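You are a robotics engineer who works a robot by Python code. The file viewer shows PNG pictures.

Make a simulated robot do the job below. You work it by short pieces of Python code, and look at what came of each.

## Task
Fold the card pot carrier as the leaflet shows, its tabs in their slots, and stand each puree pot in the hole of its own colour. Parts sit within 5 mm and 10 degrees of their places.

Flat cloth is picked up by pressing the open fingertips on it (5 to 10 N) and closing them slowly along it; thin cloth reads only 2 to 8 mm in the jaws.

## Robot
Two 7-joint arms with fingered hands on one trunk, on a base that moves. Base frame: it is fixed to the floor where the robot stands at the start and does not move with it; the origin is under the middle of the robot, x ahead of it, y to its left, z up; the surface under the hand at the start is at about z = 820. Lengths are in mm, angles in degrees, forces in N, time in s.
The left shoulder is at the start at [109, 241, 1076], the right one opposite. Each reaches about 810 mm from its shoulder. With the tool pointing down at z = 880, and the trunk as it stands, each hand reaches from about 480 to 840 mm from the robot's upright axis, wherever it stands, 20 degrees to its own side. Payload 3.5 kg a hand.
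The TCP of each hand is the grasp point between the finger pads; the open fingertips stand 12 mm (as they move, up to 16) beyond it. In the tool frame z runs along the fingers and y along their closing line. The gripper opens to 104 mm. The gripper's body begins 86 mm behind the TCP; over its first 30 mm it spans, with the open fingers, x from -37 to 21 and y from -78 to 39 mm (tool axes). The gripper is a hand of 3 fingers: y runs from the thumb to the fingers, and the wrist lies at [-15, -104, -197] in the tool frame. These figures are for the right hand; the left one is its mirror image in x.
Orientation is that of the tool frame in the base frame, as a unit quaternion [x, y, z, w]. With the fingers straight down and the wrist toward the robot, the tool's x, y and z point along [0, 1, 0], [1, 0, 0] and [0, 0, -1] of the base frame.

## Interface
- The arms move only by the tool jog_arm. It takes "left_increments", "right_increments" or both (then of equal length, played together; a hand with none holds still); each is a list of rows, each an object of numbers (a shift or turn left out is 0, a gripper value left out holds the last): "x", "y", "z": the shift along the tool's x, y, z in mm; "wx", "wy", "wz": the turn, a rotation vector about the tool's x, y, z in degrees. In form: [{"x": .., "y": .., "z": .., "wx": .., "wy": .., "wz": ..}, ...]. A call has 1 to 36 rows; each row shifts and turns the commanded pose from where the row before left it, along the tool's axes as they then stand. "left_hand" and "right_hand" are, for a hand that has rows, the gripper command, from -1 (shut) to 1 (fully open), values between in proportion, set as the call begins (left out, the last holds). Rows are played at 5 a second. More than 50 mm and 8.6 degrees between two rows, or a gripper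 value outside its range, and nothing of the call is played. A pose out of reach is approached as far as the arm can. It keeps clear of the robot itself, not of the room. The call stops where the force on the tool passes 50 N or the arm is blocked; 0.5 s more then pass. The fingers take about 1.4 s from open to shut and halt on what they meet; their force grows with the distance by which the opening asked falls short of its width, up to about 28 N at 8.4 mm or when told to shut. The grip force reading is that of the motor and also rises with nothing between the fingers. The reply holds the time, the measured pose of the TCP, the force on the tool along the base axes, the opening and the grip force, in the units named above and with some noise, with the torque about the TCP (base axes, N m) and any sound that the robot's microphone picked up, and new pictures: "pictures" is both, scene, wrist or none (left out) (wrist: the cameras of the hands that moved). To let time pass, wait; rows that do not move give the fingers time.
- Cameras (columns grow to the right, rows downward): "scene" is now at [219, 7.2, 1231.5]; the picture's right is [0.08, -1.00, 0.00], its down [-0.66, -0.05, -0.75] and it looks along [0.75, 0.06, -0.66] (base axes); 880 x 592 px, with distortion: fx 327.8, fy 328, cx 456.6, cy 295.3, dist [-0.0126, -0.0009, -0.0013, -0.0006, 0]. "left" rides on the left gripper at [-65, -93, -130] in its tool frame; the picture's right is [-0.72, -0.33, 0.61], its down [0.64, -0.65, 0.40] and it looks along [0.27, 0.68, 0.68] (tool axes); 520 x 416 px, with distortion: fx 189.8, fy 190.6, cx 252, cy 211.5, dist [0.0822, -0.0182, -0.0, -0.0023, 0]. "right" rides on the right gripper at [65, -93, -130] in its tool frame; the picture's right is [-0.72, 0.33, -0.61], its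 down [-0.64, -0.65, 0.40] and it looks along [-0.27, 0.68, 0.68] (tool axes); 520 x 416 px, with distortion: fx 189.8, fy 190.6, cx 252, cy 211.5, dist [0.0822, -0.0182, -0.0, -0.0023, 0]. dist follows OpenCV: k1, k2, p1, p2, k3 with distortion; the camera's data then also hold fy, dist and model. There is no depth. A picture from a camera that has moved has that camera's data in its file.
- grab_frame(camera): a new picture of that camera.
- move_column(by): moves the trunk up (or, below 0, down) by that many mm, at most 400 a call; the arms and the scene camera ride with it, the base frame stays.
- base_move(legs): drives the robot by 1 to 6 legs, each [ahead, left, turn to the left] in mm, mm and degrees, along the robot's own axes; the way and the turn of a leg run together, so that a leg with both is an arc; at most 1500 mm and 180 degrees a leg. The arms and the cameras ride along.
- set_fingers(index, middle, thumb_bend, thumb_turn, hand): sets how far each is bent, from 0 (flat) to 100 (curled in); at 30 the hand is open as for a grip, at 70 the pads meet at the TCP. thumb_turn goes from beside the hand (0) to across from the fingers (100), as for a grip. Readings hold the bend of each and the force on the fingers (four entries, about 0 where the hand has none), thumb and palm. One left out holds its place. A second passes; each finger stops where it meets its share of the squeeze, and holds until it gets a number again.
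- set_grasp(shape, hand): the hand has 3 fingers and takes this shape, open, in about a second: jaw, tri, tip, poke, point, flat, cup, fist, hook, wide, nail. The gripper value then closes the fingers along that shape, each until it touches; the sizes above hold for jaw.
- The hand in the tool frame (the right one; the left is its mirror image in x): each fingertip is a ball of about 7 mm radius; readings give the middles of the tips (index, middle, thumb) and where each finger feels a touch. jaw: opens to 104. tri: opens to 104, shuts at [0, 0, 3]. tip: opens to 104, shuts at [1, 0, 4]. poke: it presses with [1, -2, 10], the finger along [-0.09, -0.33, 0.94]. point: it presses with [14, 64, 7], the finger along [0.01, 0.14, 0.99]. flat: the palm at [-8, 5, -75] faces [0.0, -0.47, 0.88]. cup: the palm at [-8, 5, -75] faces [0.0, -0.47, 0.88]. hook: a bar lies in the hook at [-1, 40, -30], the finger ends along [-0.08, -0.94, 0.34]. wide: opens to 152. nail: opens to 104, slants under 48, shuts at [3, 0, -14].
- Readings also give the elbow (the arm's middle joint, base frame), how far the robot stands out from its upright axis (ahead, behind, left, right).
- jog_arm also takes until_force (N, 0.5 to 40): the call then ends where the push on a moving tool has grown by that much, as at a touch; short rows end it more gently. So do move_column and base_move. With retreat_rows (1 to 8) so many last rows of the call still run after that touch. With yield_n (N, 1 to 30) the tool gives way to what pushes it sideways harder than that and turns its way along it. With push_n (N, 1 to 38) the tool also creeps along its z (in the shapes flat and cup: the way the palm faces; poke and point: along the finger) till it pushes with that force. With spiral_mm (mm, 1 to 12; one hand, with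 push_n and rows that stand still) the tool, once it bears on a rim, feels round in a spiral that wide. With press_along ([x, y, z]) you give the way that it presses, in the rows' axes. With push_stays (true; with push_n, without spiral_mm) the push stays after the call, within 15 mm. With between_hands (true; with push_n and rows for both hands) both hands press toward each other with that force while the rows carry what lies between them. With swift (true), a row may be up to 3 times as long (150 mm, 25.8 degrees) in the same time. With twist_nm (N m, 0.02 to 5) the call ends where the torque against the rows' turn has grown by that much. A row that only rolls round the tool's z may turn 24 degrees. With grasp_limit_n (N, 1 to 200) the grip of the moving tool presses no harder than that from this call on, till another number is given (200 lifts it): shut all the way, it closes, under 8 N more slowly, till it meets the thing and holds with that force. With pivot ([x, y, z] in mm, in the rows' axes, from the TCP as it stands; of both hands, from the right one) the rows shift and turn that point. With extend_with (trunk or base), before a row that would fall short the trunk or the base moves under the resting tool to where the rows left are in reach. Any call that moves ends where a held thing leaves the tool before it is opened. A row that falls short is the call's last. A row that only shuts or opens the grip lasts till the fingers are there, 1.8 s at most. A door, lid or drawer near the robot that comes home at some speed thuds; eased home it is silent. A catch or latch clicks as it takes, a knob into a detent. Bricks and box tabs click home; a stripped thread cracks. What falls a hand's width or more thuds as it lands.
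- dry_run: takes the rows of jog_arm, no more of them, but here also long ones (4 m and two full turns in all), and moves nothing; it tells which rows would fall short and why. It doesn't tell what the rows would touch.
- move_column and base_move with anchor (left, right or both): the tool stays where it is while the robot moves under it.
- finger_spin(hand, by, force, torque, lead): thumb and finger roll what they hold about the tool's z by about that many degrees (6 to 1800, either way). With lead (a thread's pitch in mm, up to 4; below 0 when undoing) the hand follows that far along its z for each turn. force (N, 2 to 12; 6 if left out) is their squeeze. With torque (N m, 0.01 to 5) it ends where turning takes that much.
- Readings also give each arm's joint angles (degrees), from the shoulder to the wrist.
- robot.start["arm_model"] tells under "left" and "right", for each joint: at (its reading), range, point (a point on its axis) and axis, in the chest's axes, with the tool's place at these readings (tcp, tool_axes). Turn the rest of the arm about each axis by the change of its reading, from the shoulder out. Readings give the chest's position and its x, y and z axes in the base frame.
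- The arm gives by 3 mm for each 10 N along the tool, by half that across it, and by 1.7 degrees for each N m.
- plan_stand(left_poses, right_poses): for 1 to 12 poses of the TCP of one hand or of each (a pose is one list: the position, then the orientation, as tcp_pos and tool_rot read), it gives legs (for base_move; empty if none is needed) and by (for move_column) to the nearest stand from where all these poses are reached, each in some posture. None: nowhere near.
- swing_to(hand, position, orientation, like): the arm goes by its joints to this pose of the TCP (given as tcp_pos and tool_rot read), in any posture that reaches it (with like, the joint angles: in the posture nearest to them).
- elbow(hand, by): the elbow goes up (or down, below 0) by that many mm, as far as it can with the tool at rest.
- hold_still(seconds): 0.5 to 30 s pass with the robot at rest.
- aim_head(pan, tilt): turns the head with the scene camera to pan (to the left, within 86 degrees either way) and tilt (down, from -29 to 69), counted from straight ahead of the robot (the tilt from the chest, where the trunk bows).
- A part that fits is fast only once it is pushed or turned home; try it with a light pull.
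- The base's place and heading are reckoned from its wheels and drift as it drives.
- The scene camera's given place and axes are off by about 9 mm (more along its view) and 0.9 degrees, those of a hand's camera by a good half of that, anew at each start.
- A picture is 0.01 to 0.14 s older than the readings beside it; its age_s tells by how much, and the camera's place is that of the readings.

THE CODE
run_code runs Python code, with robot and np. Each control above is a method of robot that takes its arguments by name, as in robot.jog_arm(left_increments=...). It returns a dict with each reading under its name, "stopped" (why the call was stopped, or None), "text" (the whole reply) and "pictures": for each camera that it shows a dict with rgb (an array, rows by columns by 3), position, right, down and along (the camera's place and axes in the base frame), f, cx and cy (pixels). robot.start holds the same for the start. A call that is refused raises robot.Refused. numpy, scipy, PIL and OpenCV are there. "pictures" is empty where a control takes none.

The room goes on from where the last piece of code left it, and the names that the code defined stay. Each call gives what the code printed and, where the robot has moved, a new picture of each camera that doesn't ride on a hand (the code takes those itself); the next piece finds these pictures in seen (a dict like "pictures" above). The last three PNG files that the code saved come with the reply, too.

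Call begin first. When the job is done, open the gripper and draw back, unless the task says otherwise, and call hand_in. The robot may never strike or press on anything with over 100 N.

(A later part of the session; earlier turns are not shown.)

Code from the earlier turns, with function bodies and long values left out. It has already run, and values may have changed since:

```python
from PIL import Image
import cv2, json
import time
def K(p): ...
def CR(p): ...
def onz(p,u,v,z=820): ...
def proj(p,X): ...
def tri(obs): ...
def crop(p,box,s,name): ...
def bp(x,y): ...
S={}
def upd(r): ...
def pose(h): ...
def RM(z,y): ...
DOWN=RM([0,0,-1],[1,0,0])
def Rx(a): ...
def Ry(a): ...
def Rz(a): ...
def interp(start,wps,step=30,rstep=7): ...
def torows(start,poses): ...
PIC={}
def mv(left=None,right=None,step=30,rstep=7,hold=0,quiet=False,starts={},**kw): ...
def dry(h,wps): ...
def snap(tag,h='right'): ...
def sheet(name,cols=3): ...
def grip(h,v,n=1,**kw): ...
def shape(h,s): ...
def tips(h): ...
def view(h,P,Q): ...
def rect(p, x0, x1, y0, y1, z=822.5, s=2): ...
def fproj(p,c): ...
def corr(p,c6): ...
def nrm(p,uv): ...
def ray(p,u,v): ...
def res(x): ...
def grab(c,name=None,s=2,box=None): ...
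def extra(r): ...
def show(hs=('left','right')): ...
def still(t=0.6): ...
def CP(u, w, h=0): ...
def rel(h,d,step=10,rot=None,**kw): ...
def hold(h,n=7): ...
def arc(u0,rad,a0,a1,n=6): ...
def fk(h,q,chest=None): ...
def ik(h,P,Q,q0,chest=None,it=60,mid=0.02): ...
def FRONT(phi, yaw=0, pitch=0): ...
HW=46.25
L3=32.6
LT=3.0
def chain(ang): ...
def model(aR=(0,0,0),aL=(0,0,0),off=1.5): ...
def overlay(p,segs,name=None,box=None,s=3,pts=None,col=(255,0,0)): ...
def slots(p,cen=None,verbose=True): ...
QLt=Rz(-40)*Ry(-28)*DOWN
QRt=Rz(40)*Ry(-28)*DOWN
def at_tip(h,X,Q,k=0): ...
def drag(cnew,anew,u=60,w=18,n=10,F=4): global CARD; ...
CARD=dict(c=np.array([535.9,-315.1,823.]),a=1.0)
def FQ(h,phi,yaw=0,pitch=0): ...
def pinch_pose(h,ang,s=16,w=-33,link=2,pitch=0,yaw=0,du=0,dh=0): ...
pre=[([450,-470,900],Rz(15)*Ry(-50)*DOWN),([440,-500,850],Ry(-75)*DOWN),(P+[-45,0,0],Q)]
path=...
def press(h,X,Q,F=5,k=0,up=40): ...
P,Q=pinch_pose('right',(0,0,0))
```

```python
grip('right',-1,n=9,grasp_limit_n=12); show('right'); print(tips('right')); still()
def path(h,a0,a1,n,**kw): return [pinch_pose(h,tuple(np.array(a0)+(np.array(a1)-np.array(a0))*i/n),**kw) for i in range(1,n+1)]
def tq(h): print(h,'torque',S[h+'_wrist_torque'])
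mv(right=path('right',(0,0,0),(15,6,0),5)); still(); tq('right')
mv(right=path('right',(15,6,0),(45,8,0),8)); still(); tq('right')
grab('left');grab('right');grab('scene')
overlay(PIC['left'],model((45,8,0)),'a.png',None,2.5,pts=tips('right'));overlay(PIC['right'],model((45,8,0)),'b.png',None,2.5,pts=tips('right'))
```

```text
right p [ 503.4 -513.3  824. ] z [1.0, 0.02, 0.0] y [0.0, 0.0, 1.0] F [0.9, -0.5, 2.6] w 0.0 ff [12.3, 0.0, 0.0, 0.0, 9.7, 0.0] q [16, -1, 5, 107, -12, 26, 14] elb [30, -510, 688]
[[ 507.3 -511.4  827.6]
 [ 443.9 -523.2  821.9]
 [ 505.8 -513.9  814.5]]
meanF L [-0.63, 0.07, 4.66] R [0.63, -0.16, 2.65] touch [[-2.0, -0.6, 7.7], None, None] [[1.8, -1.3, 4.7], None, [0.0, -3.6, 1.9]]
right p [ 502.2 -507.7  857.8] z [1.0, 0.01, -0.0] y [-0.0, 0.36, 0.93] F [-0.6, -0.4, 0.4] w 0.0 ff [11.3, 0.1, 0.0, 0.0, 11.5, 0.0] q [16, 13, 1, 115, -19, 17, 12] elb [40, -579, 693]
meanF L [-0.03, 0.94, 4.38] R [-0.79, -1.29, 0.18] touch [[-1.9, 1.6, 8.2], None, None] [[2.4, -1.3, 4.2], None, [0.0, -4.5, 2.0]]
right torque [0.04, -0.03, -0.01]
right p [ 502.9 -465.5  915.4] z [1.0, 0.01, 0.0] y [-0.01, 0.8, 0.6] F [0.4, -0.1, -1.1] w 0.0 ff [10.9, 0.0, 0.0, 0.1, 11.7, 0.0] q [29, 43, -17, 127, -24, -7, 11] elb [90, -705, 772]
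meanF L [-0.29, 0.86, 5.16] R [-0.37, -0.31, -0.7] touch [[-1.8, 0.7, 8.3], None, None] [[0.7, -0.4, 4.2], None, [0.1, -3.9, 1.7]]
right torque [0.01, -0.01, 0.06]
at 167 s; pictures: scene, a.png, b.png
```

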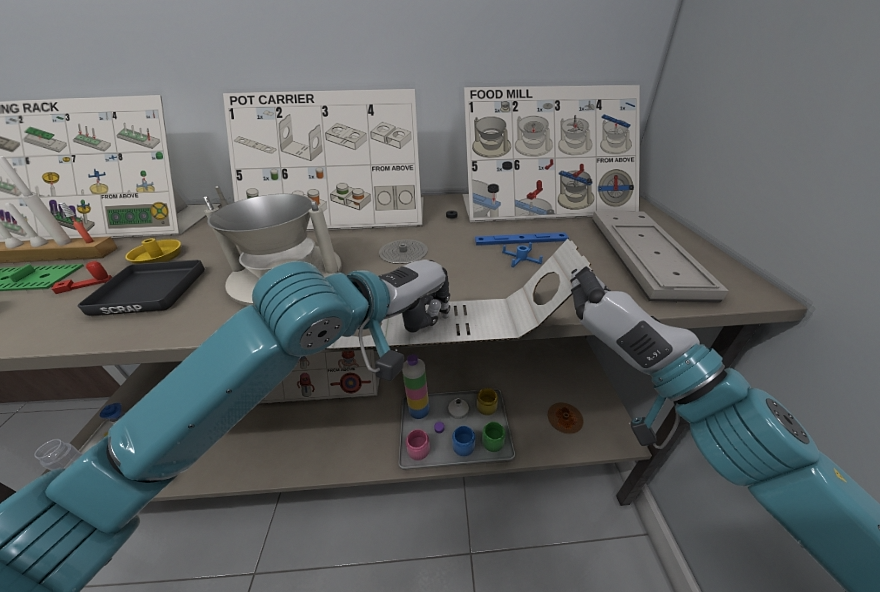

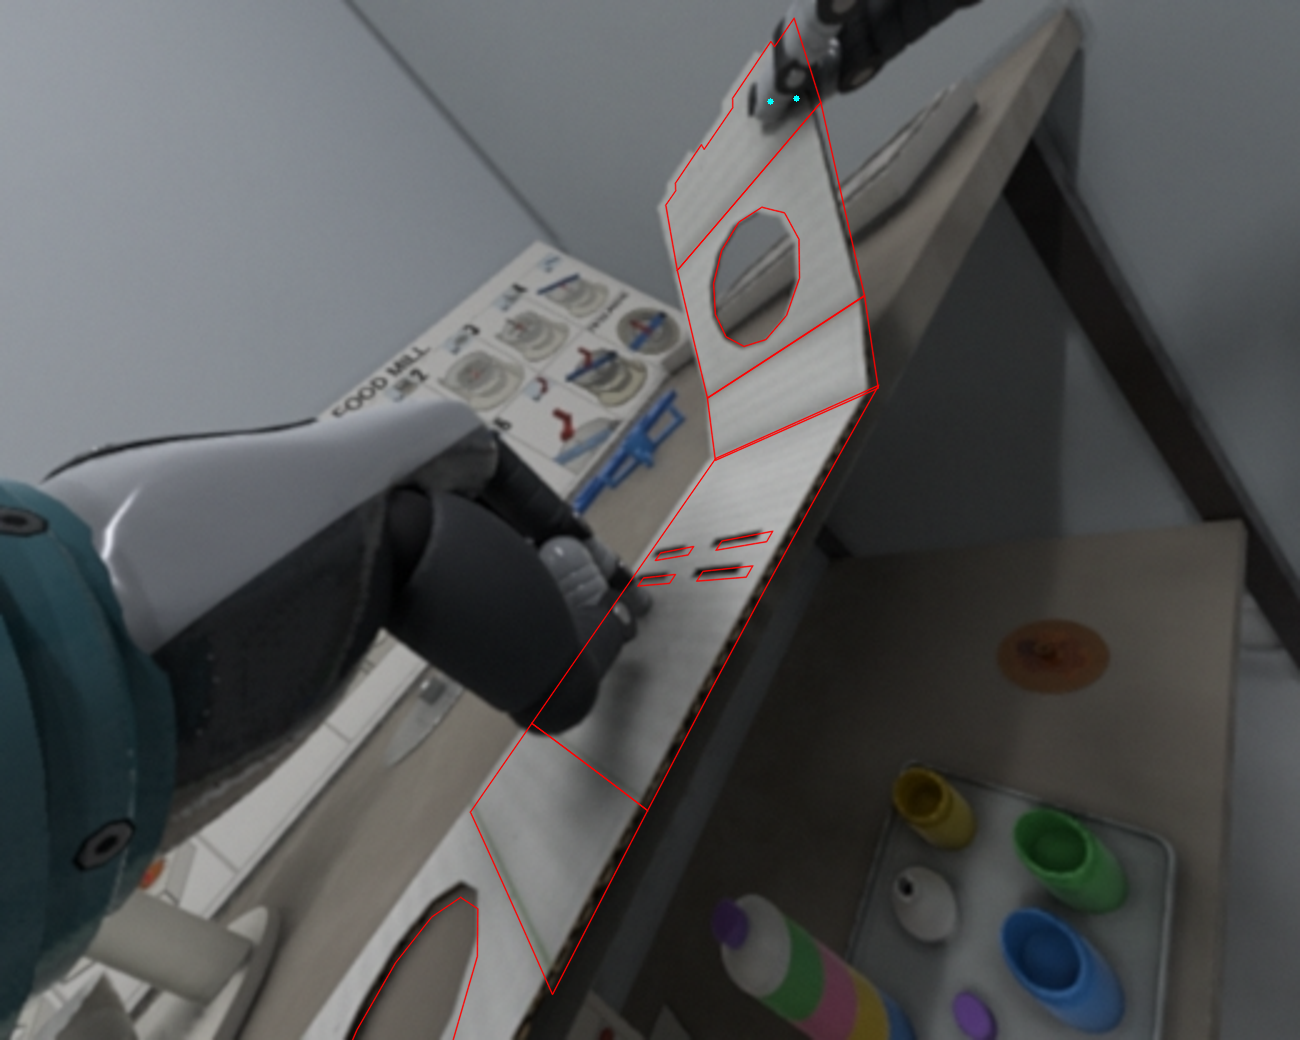

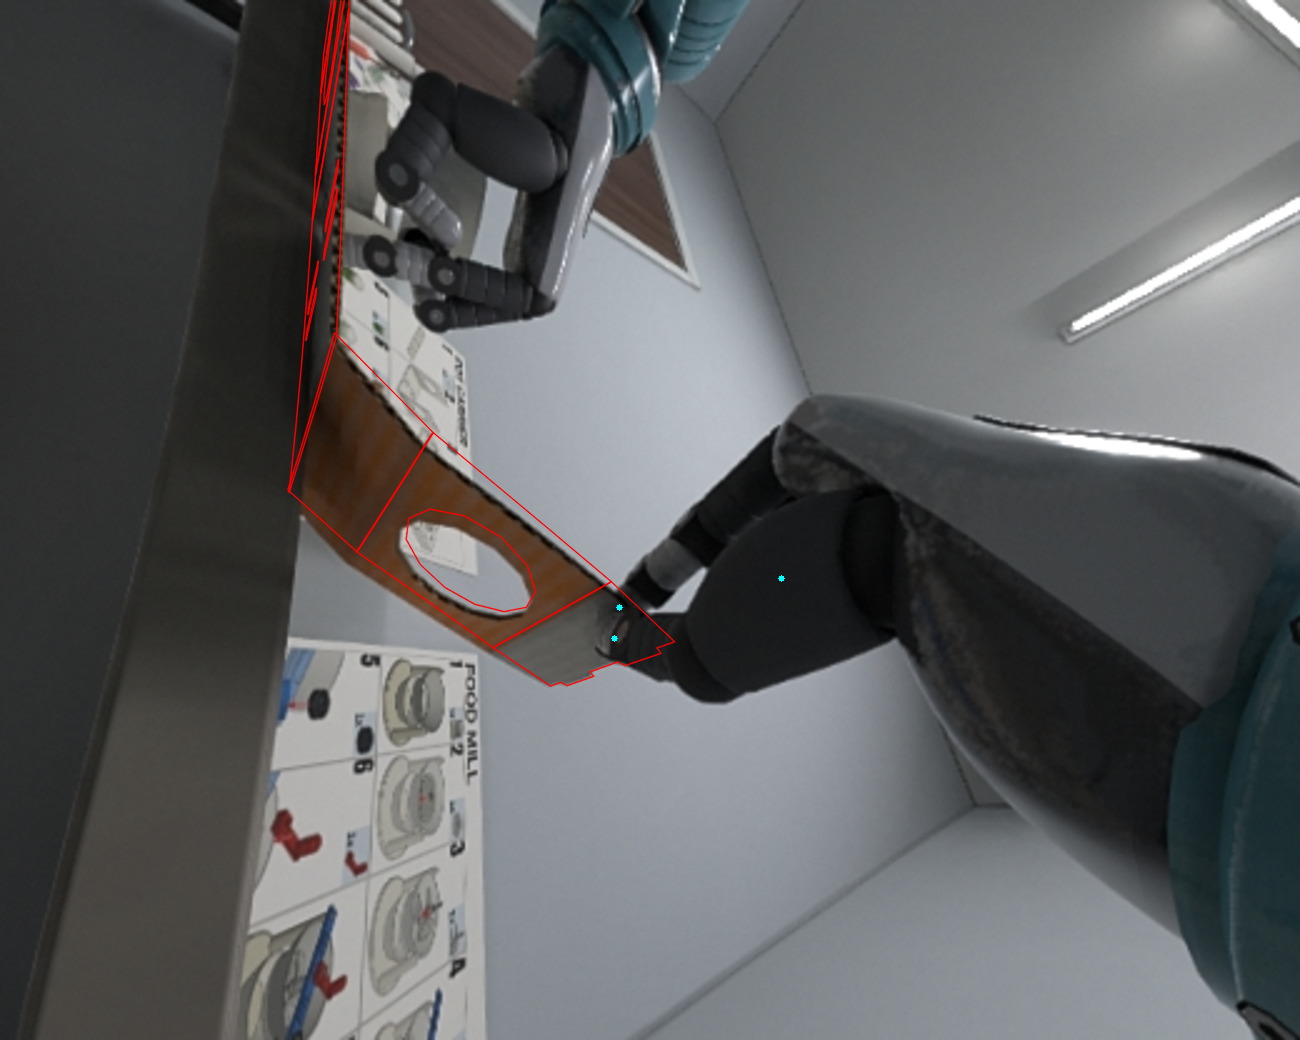

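```python
mv(right=path('right',(45,8,0),(85,8,0),10)); still(); tq('right')
mv(right=path('right',(85,8,0),(108,6,0),6)); still(); tq('right')
grab('left');grab('right');grab('scene')
overlay(PIC['scene'],model((108,6,0)),'a.png',(330,180,630,400),4,pts=tips('right'));overlay(PIC['right'],model((108,6,0)),'b.png',None,2.5,pts=tips('right'))
```

```text
right p [ 501.  -394.4  940.9] z [1.0, 0.02, -0.0] y [-0.02, 1.0, -0.06] F [-0.2, -0.3, -0.8] w 0.0 ff [10.8, 0.0, 0.0, 0.1, 11.2, 0.0] q [83, 58, -65, 134, 8, -36, -23] elb [194, -752, 916]
meanF L [0.64, 0.57, 4.84] R [-0.53, -0.46, -0.02] touch [[-1.9, 0.5, 8.8], None, None] [[1.9, -1.6, 4.1], None, [0.3, -4.0, 2.0]]
right torque [0.04, 0.02, 0.0]
right p [ 499.9 -346.   931. ] z [1.0, 0.01, -0.0] y [-0.01, 0.91, -0.41] F [-0.8, 0.6, 1.7] w 0.0 ff [10.6, 0.0, 0.0, 0.0, 11.1, 0.0] q [99, 46, -78, 133, 21, -54, -41] elb [253, -710, 950]
meanF L [0.34, -0.3, 4.22] R [-0.17, -0.43, 0.38] touch [[-2.8, 0.8, 8.5], None, None] [[1.0, -0.8, 3.8], None, [-0.5, -3.8, 2.2]]
right torque [0.0, 0.02, 0.0]
at 172 s; pictures: scene, a.png, b.png
```

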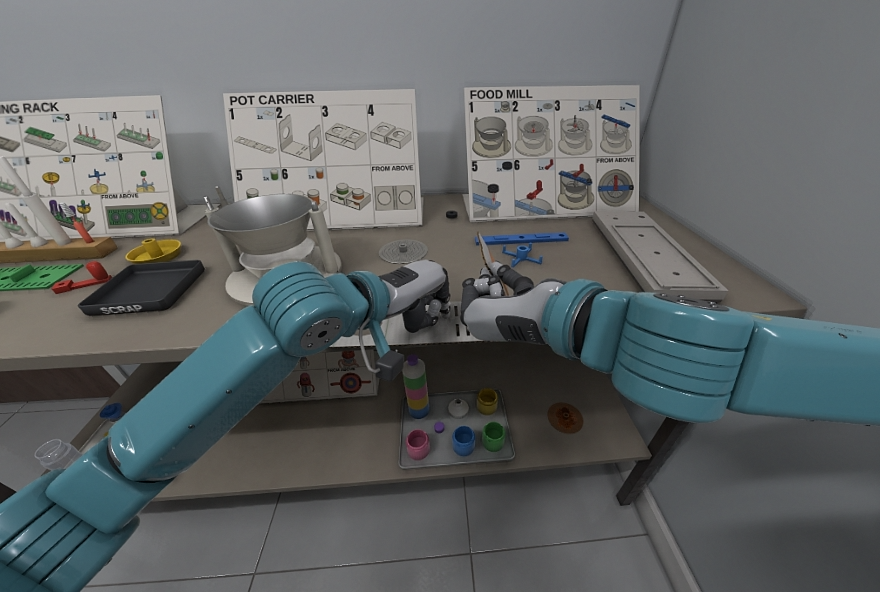

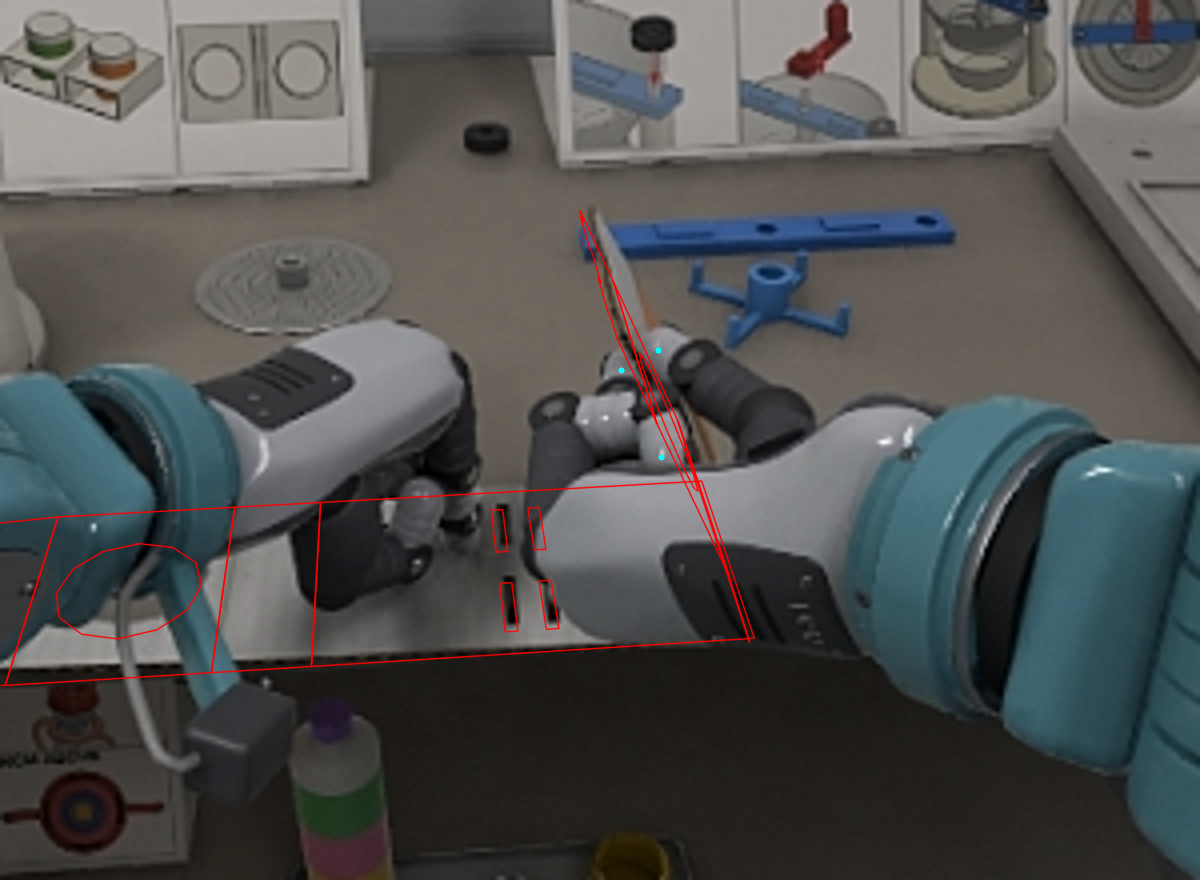

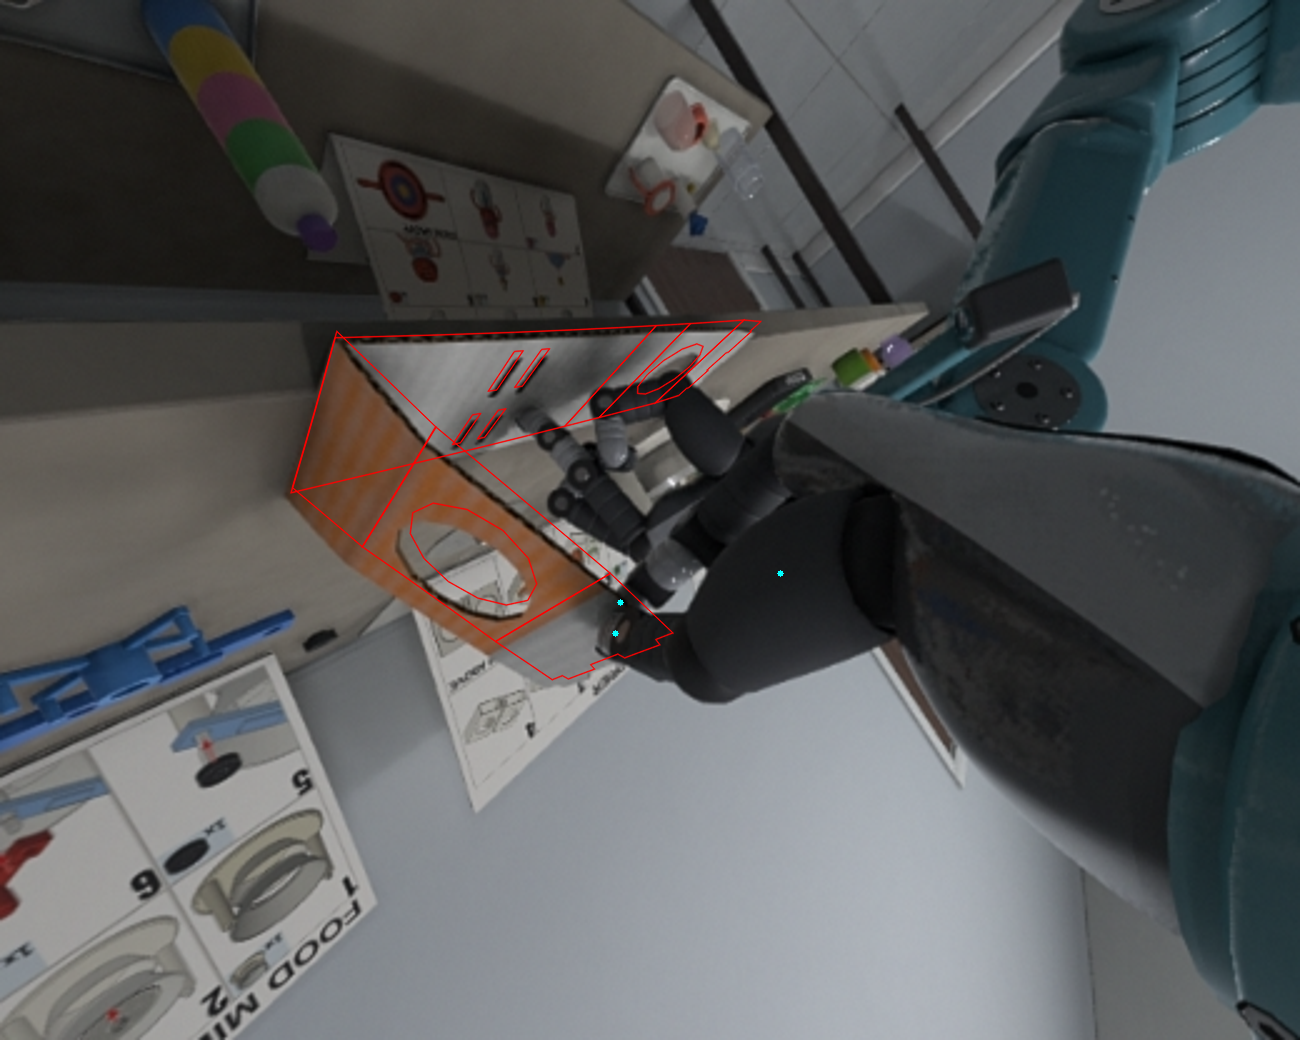

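```python
mv(right=path('right',(108,6,0),(94,4,0),4),quiet=True)
grip('right',-0.1,n=6); show('right')
rel('right',[-40,0,0],step=10,hold=2)
grab('left');grab('right');grab('scene')
overlay(PIC['scene'],model((80,0,0)),'a.png',(330,180,630,400),4);overlay(PIC['right'],model((80,0,0)),'b.png',None,2.5)
```

```text
right p [ 499.6 -380.5  939.4] z [1.0, 0.02, 0.0] y [-0.02, 0.99, -0.14] F [-0.5, 1.0, 0.7] w 50.0 ff [0.0, 0.0, 0.1, 0.0, 0.1, 0.1] q [87, 56, -69, 134, 11, -40, -28] elb [208, -746, 922]
right p [ 459.7 -380.   938.4] z [1.0, 0.02, 0.0] y [-0.02, 0.99, -0.14] F [0.1, -0.5, 0.4] w 48.3 ff [0.0, 0.0, 0.0, 0.0, 0.0, 0.0] q [85, 58, -68, 143, 9, -46, -26] elb [197, -754, 921]
at 177 s; pictures: scene, a.png, b.png
```

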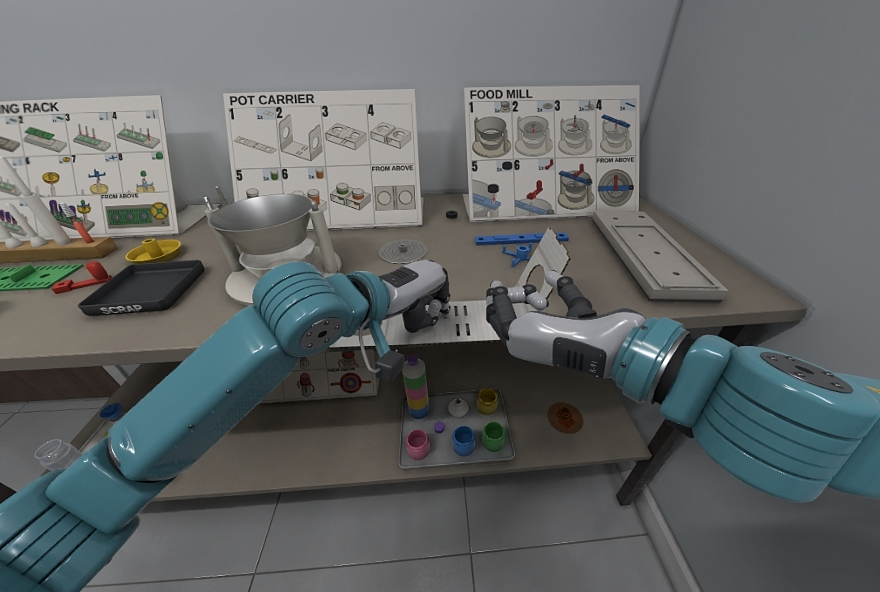

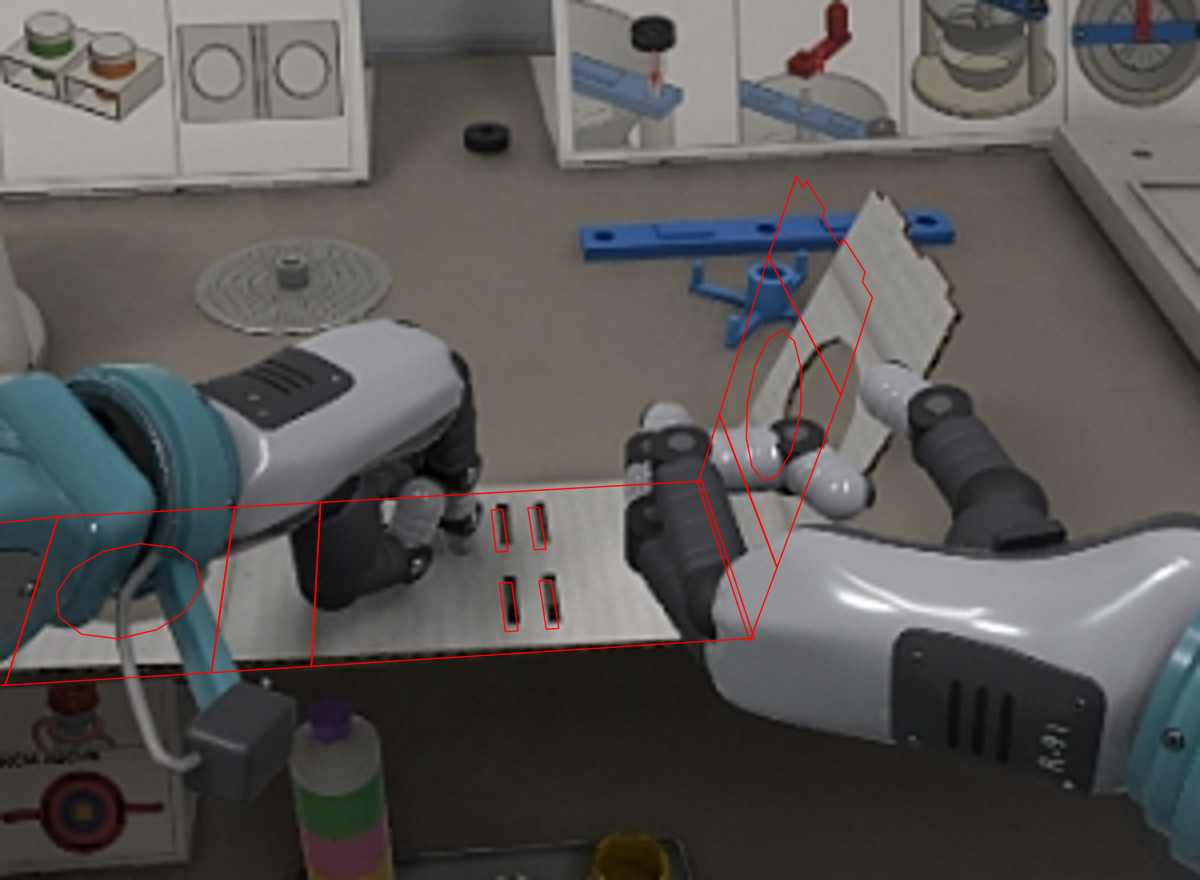

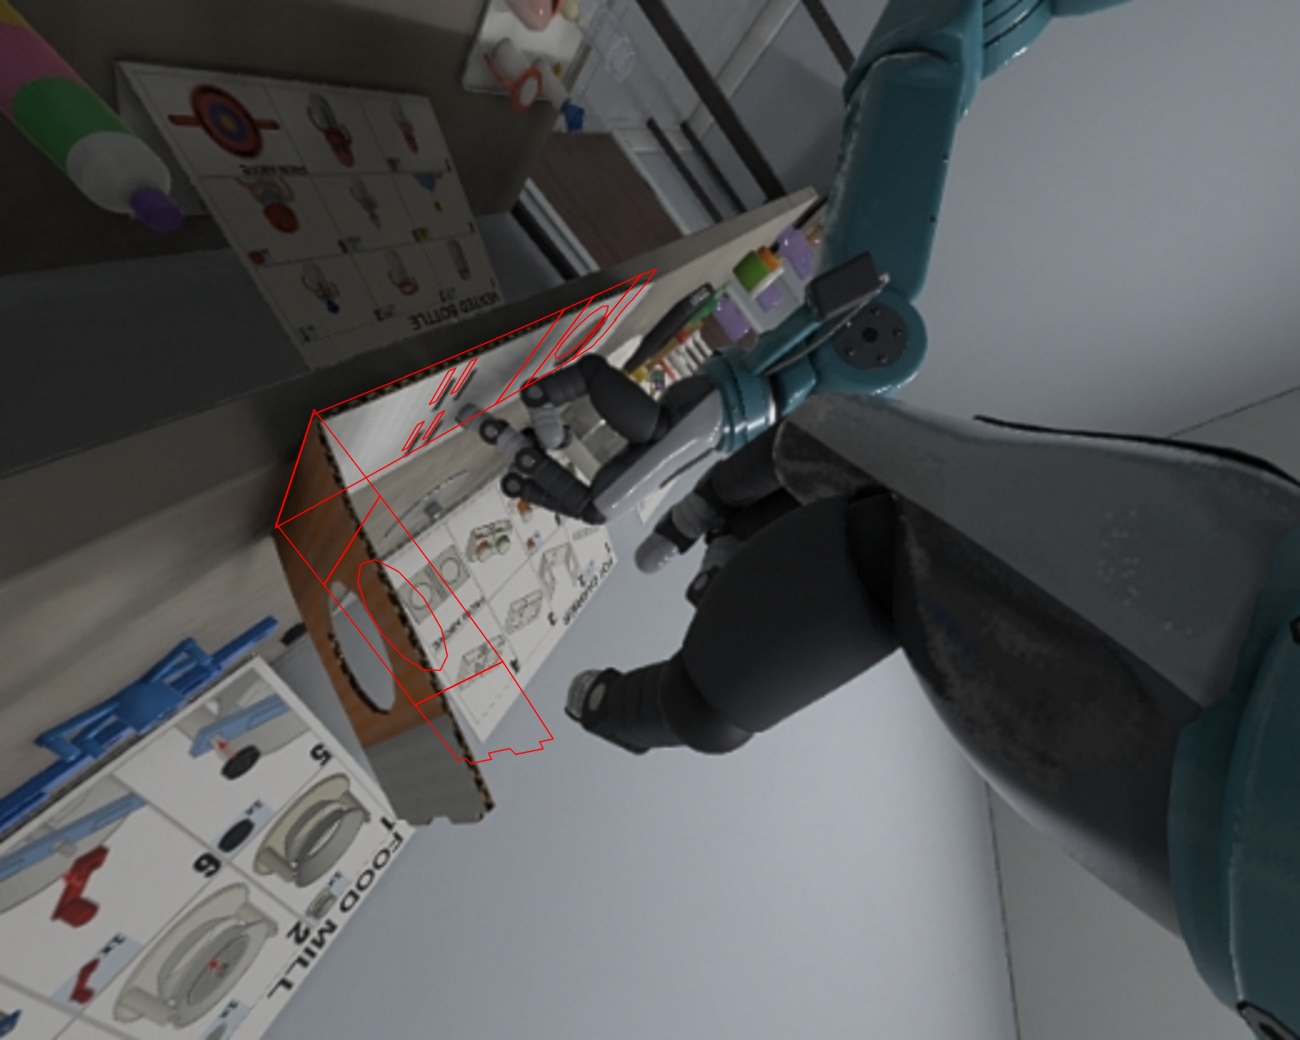

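```python
def caps(h,P,Q,shp,elbow=None):
    C=[((0+12,30,-80),(6,-50,-135),15),((-14,30,-80),(-20,-50,-135),15),((-15,-62,-142),(-15,-80,-165),36),((-15,-104,-197),(-15,-104,-197),55),((65,-93,-130),(65,-93,-130),22),((65,-93,-130),(10,-75,-150),8)]
    mid=[((-14,36,-78),(-11,32,-32),9),((-11,32,-32),(-10,3,-28),8),((-10,3,-28),(-10,-4,-47),8)]
    if shp=='poke': C+=mid+[((12,33,-76),(6,18,-38),9),((6,18,-38),(2,0,3),8),((5,-40,-108),(5,-42,-66),18),((5,-42,-62),(5,-25,-33),10),((5,-25,-33),(5,-3,-41),8)]
    if shp=='tip': C+=mid+[((12,33,-76),(5,28,-32),9),((5,28,-32),(1,7,3),8),((5,-40,-108),(3,-30,-60),18),((3,-30,-55),(0,-15,-18),10),((0,-15,-18),(0,-7,3),8)]
    m=np.array([1 if h=='right' else -1,1,1]);out=[]
    for a,b,r in C:
        a=P+Q.apply(m*np.array(a));b=P+Q.apply(m*np.array(b));n=max(1,int(np.linalg.norm(a-b)/8)+1)
        out+=[list(x)+[r] for x in np.linspace(a,b,n)]
    if elbow is not None:
        a=P+Q.apply(m*np.array([-15,-104,-197]));out+=[list(x)+[42] for x in np.linspace(a,elbow,12)[1:]]
    return np.array(out)
def draw_caps(p,SP,name,box=None,s=2):
    a=overlay(p,[],None,box,s);box=box or (0,0)
    for x in SP:
        d=(x[:3]-p['position'])@p['along']
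        if d<30: continue
        uv=(proj(p,x[:3])[0]+.5-np.array(box[:2]))*s;cv2.circle(a,tuple(np.round(uv).astype(int).tolist()),int(x[3]*p['f']/d*s),(255,0,0),1,cv2.LINE_AA)
    Image.fromarray(a).save(name)
SP=np.vstack([caps('left',*pose('left'),'poke',S['left_elbow']),caps('right',*pose('right'),'tip',S['right_elbow'])])
draw_caps(PIC['scene'],SP,'a.png',(180,200,880,520),2.5)
draw_caps(PIC['right'],caps('left',*pose('left'),'poke'),'b.png',(150,60,420,260),5)
def flap_pts(sg,ang):
    pts=chain(ang);pts[-1]=pts[-1]+(pts[-1]-pts[-2])*LT/L3
    uh=np.vstack([np.linspace(pts[i],pts[i+1],10) for i in range(3)])
    return np.array([list(CP(sg*u,w,hh))+[1.5] for u,hh in uh for w in np.linspace(-HW,HW,12)])
def clr(A,B):
    D=np.linalg.norm(A[:,None,:3]-B[None,:,:3],axis=2)-A[:,None,3]-B[None,:,3];return round(float(D.min()))
```

```text
at 177 s; pictures: a.png, b.png
```

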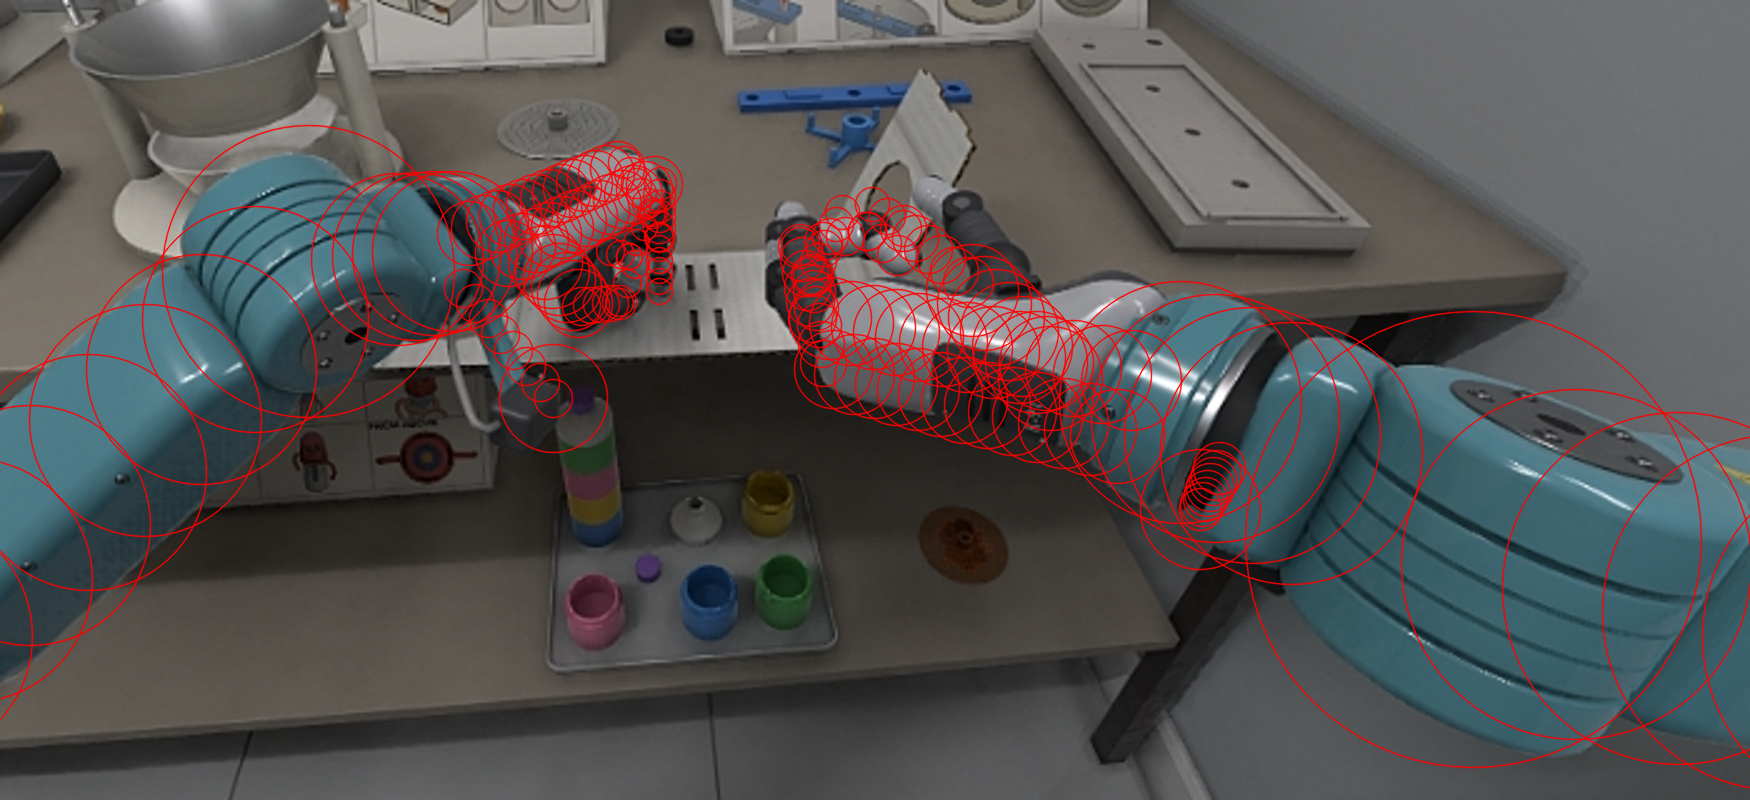

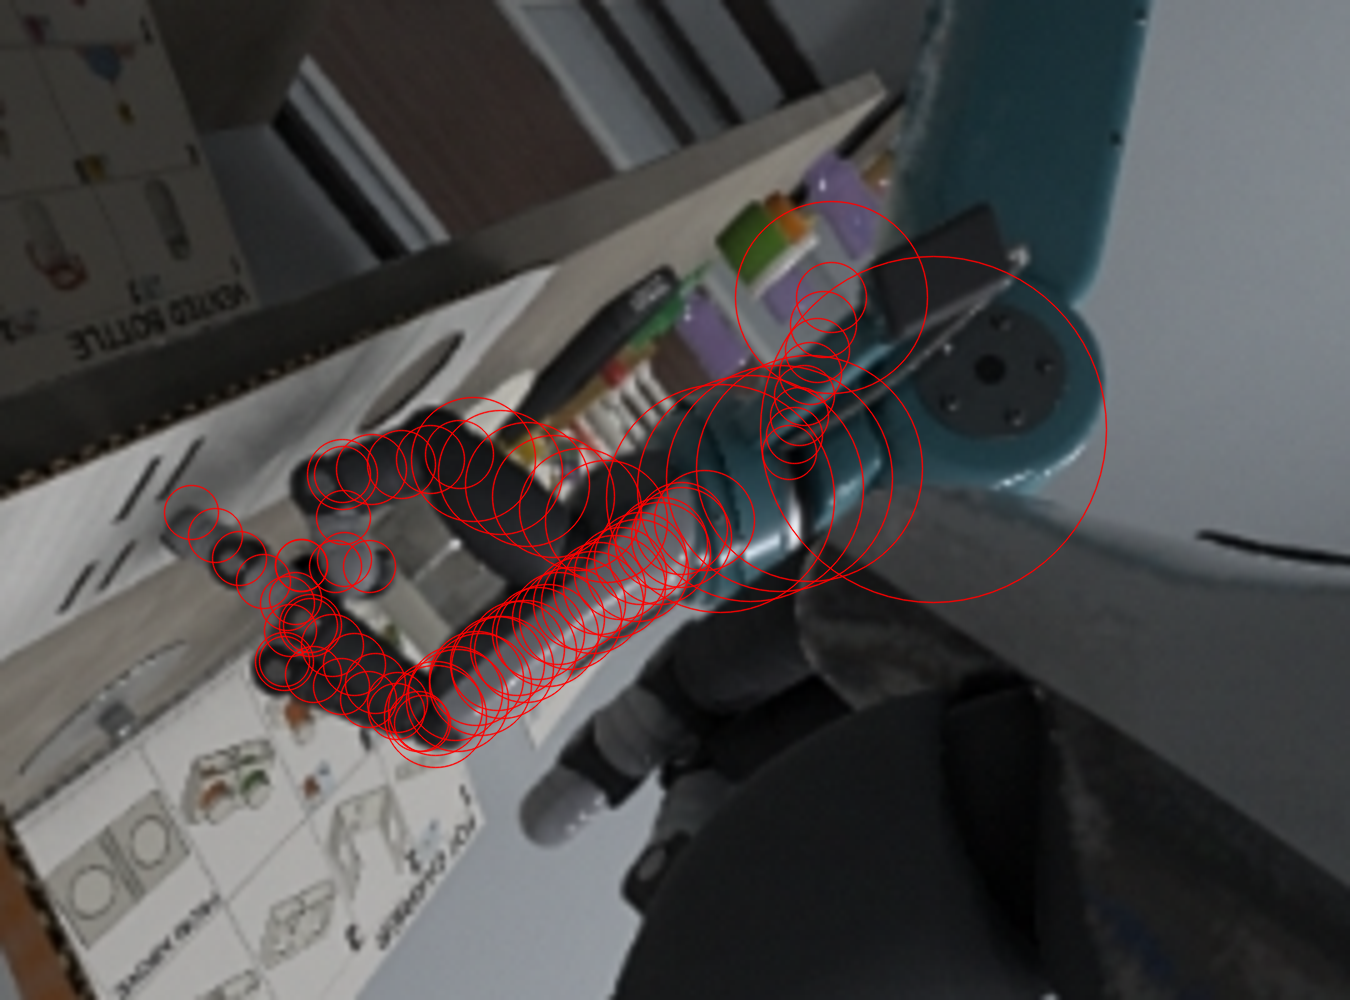

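```python
_caps=caps
def caps(h,P,Q,shp,elbow=None):
    m=np.array([1 if h=='right' else -1,1,1])
    return np.vstack([_caps(h,P,Q,shp,elbow),list(P+Q.apply(m*np.array([70,-107,-144])))+[24]])
def holder(h,u,w,yaw,tilt,roll=0,hh=7):
    sg=1 if h=='right' else -1
    Q=Rz(sg*yaw)*Ry(-tilt)*Rx(-sg*roll)*DOWN
    return CP(sg*u,w,hh)-Q.apply([2*sg,0,3]),Q
def lin(keys,n=4):
    out=[keys[0]]
    for a,b in zip(keys[:-1],keys[1:]): out+=[tuple(np.array(a)+(np.array(b)-np.array(a))*i/n) for i in range(1,n+1)]
    return out
def search(work,keys,other,pitch=0,hh=7,us=(20,30,40,50),top=8):
    h='left' if work=='right' else 'right';sg=1 if work=='right' else -1
    W=np.vstack([caps(work,*pinch_pose(work,a,pitch=pitch),'tip')[::2] for a in lin(keys,3)]+[caps(work,*pinch_pose(work,a,pitch=pitch),'tip')[-1:] for a in lin(keys,3)])
    F=np.vstack([flap_pts(sg,a) for a in lin(keys,3)]);O=flap_pts(-sg,other)
    from scipy.spatial import cKDTree
    tF,tO=cKDTree(F[:,:3]),cKDTree(O[:,:3]);res=[]
    for u in us:
      for w in (-5,10,25,38):
        for yaw in (-10,5,20,35,50,70):
          for tilt in (0,15,28):
            for roll in (-15,0,15):
              Hh=caps(h,*holder(h,u,w,yaw,tilt,roll,hh),'poke')
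              cF=(tF.query(Hh[:,:3])[0]-Hh[:,3]).min()-1.5;cO=(tO.query(Hh[:,:3])[0]-Hh[:,3]).min()-1.5
              if min(cF,cO)<-10: continue
              cW=clr(Hh[::2],W);cW=min(cW,clr(Hh[-1:],W))
              res.append((min(cF,cO+5,cW-8),u,w,yaw,tilt,roll,round(cF),round(cO),cW))
    res.sort(reverse=True)
    for r_ in res[:top]: print('  ',np.round(r_).astype(int).tolist())
t=time.time()
print('L1');search('left',[(0,0,0),(60,8,0),(102,15,0),(70,100,0)],(68,0,0))
print('R2');search('right',[(68,0,0),(60,115,0),(65,60,125),(85,75,100),(90,90,90)],(68,65,0))
print('R2 pitch15');search('right',[(68,0,0),(60,115,0),(65,60,125),(85,75,100),(90,90,90)],(68,65,0),pitch=15)
print(time.time()-t)
```

```text
L1
   [12, 50, 38, 20, 0, 0, 12, 12, 21]
   [12, 30, 38, 5, 0, -15, 13, 7, 26]
   [11, 30, 25, 5, 0, -15, 11, 7, 25]
   [11, 30, 10, 5, 0, -15, 11, 7, 23]
   [10, 40, -5, 35, 28, 0, 14, 5, 19]
   [9, 50, 38, -10, 0, -15, 16, 4, 24]
   [9, 40, 38, -10, 0, -15, 9, 13, 19]
   [8, 40, 25, -10, 0, -15, 12, 11, 16]
R2
   [-1, 40, 38, 35, 0, -15, 17, -6, 67]
   [-1, 40, -5, 70, 28, 0, 17, -6, 34]
   [-1, 40, 10, 70, 28, 0, 17, -6, 43]
   [-1, 50, 38, 50, 0, -15, 22, -6, 72]
   [-1, 50, 38, 50, 15, -15, 30, -6, 72]
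   [-2, 50, 38, 35, 28, -15, 35, -7, 24]
   [-2, 40, 38, 70, 28, 0, 18, -7, 65]
   [-2, 50, 25, 20, 0, -15, 30, -7, 49]
R2 pitch15
   [-1, 40, 38, 35, 0, -15, 17, -6, 69]
   [-1, 40, -5, 70, 28, 0, 17, -6, 35]
   [-1, 40, 10, 70, 28, 0, 17, -6, 45]
   [-1, 50, 38, 50, 0, -15, 22, -6, 74]
   [-1, 50, 38, 50, 15, -15, 30, -6, 74]
   [-2, 50, 38, 35, 28, -15, 35, -7, 65]
   [-2, 40, 38, 70, 28, 0, 18, -7, 67]
   [-2, 50, 10, 35, 28, -15, 35, -7, 45]
3.0380611419677734
at 177 s; pictures: none, as the robot has not moved
```

```python
def caps_open(h,P,Q):
    base=caps(h,P,Q,'none');m=np.array([1 if h=='right' else -1,1,1]);out=[]
    for a,b,r in [((-14,36,-78),(-11,32,-32),9),((-11,32,-32),(-10,3,-28),8),((-10,3,-28),(-10,-4,-47),8),((12,33,-76),(7,54,-36),9),((7,54,-36),(0,59,4),8),((5,-40,-108),(3,-52,-60),18),((3,-52,-55),(0,-59,2),9)]:
        a=P+Q.apply(m*np.array(a));b=P+Q.apply(m*np.array(b));out+=[list(x)+[r] for x in np.linspace(a,b,int(np.linalg.norm(a-b)/8)+1)]
    return np.vstack([np.array(out),base])
from scipy.spatial import cKDTree
def search2(work,keys,other,pitch=0,top=10):
    h='left' if work=='right' else 'right';sg=1 if work=='right' else -1
    W=np.vstack([caps(work,*pinch_pose(work,a,pitch=pitch),'tip')[::2] for a in lin(keys,3)]+[caps(work,*pinch_pose(work,a,pitch=pitch),'tip')[-1:] for a in lin(keys,3)])
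    F=np.vstack([flap_pts(sg,a) for a in lin(keys,3)]);O=flap_pts(-sg,other)
    tF,tO=cKDTree(F[:,:3]),cKDTree(O[:,:3]);res=[]
    for u in (25,35,45,55):
      for w in (-10,0):
        for yaw in (0,15,30,45,60):
          for pit in (25,35,45,55,65):
            for roll in (-20,0,20,40):
              Q=Rz(-sg*yaw)*Ry(pit)*Rx(sg*roll)*RM([1,0,0],[0,0,1]);P=CP(-sg*u,w,7)-Q.apply([0,59,4])
              Hh=caps_open(h,P,Q)
              cF=(tF.query(Hh[:,:3])[0]-Hh[:,3]).min()-1.5;cO=(tO.query(Hh[:,:3])[0]-Hh[:,3]).min()-1.5
              if min(cF,cO)<0: continue
              cW=min(clr(Hh[::2],W),clr(Hh[-1:],W))
              res.append((min(cF,cO+5,cW-8),u,w,yaw,pit,roll,cF,cO,cW,*(P+Q.apply([-sg*65,-93,-130]))))
    res.sort(reverse=True)
    for r_ in res[:top]: print('  ',np.round(r_).astype(int).tolist())
keysR=[(68,0,0),(60,115,0),(65,60,125),(85,75,100),(90,90,90)]
print('R2');search2('right',keysR,(68,60,0))
print('R2 p15');search2('right',keysR,(68,60,0),pitch=15)
for o in [(68,56,0),(62,50,0),(60,40,0)]: print('above',o);search('right',keysR,o,top=4)
```

```text
R2
   [6, 55, -10, 30, 25, 20, 45, 1, 40, 355, -173, 737]
   [5, 25, -10, 30, 25, 20, 23, 0, 16, 355, -203, 737]
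   [5, 55, -10, 30, 35, 20, 45, 0, 13, 343, -166, 772]
   [-23, 25, 0, 30, 25, 0, 23, 2, -15, 342, -254, 749]
   [-25, 25, -10, 30, 25, 0, 23, 6, -17, 332, -254, 749]
   [-27, 35, 0, 0, 25, -20, 11, 30, -19, 363, -393, 777]
   [-27, 25, 0, 0, 25, -20, 6, 40, -19, 363, -403, 777]
   [-30, 35, -10, 0, 25, -20, 13, 31, -22, 353, -393, 777]
   [-31, 55, -10, 0, 25, -20, 29, 12, -23, 353, -373, 777]
   [-31, 35, 0, 15, 25, 20, 26, 0, -23, 348, -239, 737]
R2 p15
   [8, 25, 0, 15, 25, 20, 18, 10, 16, 348, -249, 737]
   [7, 25, -10, 30, 25, 0, 23, 6, 15, 332, -254, 749]
   [7, 25, 0, 30, 25, 0, 23, 2, 18, 342, -254, 749]
   [6, 25, -10, 15, 25, 20, 18, 10, 14, 338, -250, 737]
   [6, 55, -10, 30, 25, 20, 45, 1, 47, 355, -173, 737]
   [5, 35, 0, 15, 25, 20, 26, 0, 25, 348, -239, 737]
   [5, 55, -10, 30, 35, 20, 45, 0, 47, 343, -166, 772]
   [5, 35, -10, 15, 25, 20, 26, 0, 23, 338, -240, 737]
   [5, 25, -10, 30, 25, 20, 23, 0, 19, 355, -203, 737]
   [-9, 25, 0, 0, 25, 40, 14, 4, -1, 347, -242, 743]
above (68, 56, 0)
   [-2, 40, 38, 35, 0, -15, 17, -7, 67]
   [-2, 40, 25, 50, 28, -15, 24, -7, 48]
   [-2, 50, 25, 70, 28, 0, 26, -7, 61]
   [-3, 40, 38, 50, 0, -15, 13, -8, 67]
above (62, 50, 0)
   [-3, 50, 38, 70, 0, -15, 17, -8, 72]
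   [-4, 30, 10, -10, 0, 0, 3, -8, 4]
   [-4, 50, 38, 50, 0, -15, 22, -9, 72]
   [-4, 20, 25, 5, 0, 0, -4, -9, 5]
above (60, 40, 0)
   [-2, 40, 38, -10, 0, 0, 8, -2, 6]
   [-2, 40, 10, -10, 0, 0, 12, -1, 6]
   [-2, 30, 38, 5, 0, 0, 7, -7, 6]
   [-2, 30, 25, 5, 0, 0, 6, -7, 6]
at 177 s; pictures: none, as the robot has not moved
```

```python
rel('left',[0,0,15],quiet=True); rel('left',[-10,60,50],step=25,quiet=True)
shape('left','tip'); grip('left',-0.3,n=4)
P,Q=pinch_pose('left',(0,0,0));print(P)
pre=[([480,-130,880],Rz(-10)*Ry(-55)*DOWN),([455,-120,840],Ry(-80)*DOWN),(P+[-45,0,0],Q)]
dry('left',pre)
mv(left=pre)
shape('right','poke'); grip('right',1,n=3)
Ph,Qh=holder('right',45,28,20,15)
wp=[([480,-385,1010],pose('right')[1]),(Ph+[0,10,150],Qh)]
dry('right',wp+[(Ph,Qh)])
```

```text
[ 495.8 -118.8  821.5]
every row is in reach
left fingertips at the last pose, as now bent (base frame): [[454.0, -119.0, 846.0], [403.0, -111.0, 817.0], [453.0, -119.0, 795.0]]
left p [ 450.3 -119.6  820.5] z [1.0, 0.02, -0.0] y [0.01, -0.0, 1.0] F [-0.7, 0.5, -0.8] w 35.7 ff [0.0, 0.0, 0.0, 0.0, 0.0, 0.0] q [17, 22, -34, 114, -119, -46, 118] elb [34, 67, 703]
every row is in reach
right fingertips at the last pose, as now bent (base frame): [[565.0, -360.0, 831.0], [553.0, -376.0, 877.0], [550.0, -361.0, 873.0]]
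at 188 s; pictures: scene
```

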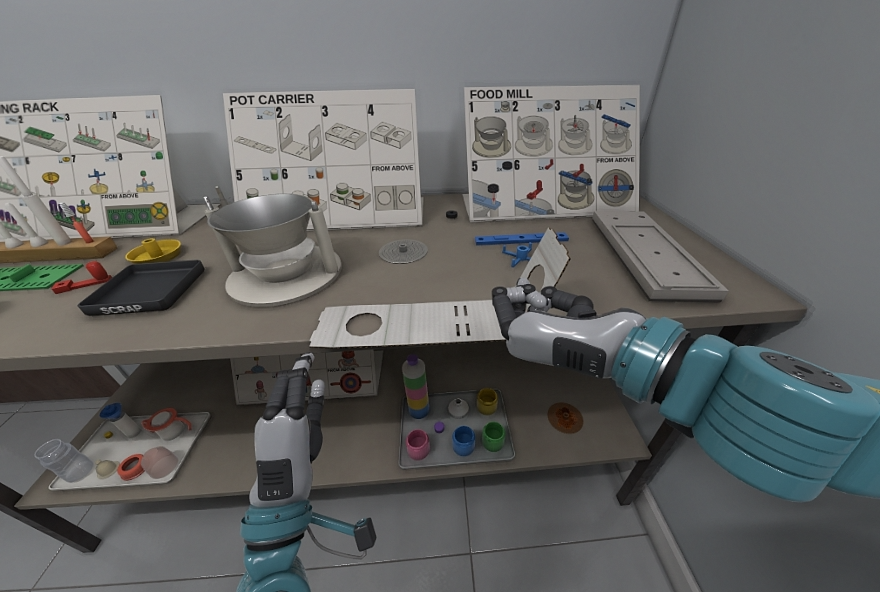

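```python
mv(right=wp)
for c in ('scene','right'): print(c,slots(grab(c)))
press('right',CP(45,28),Qh,5)
for c in ('scene','right'): print(c,slots(grab(c)))
dry('left',[pinch_pose('left',a) for a in lin([(0,0,0),(60,8,0),(105,15,0),(85,92,0)],3)])
grab('left');overlay(PIC['left'],model((68,0,0)),'a.png',None,2.5);overlay(PIC['right'],model((68,0,0)),'b.png',None,2.5)
```

```text
right p [ 563.  -353.6  984.4] z [0.24, 0.09, -0.97] y [0.91, 0.32, 0.26] F [-0.4, 0.7, -0.2] w 0.1 ff [0.0, 0.1, 0.1, 0.0, 0.0, 0.0] q [101, 21, -45, 94, 47, -90, 33] elb [313, -601, 961]
scene (array([ 539.2, -316.8]), np.float64(-0.09902662864562632))
right (array([ 538.5, -316.5]), np.float64(0.14815239842049485))
>> stopped in row 8 (right hand): the force on the tool changed by as much as was asked; the commanded pose now lies on the row's line, as far along as the tool got
right p [ 566.3 -360.9  832.5] z [0.25, 0.09, -0.96] y [0.9, 0.33, 0.27] F [-0.3, -1.3, 6.1] w 0.1 ff [5.7, 0.1, 0.0, 0.0, 0.0, 0.0] q [82, 28, -50, 102, 36, -75, 36] elb [283, -632, 872]
scene (array([ 540. , -316.9]), np.float64(0.34683190849593054))
slots found [[573.5, -362.8], [562.3, -309.2], [562.6, -324.1], [517.5, -309.7], [517.7, -324.6]]
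right None
every row is in reach
left fingertips at the last pose, as now bent (base frame): [[503.0, -322.0, 834.0], [452.0, -330.0, 864.0], [502.0, -319.0, 885.0]]
at 198 s; pictures: scene, a.png, b.png
```

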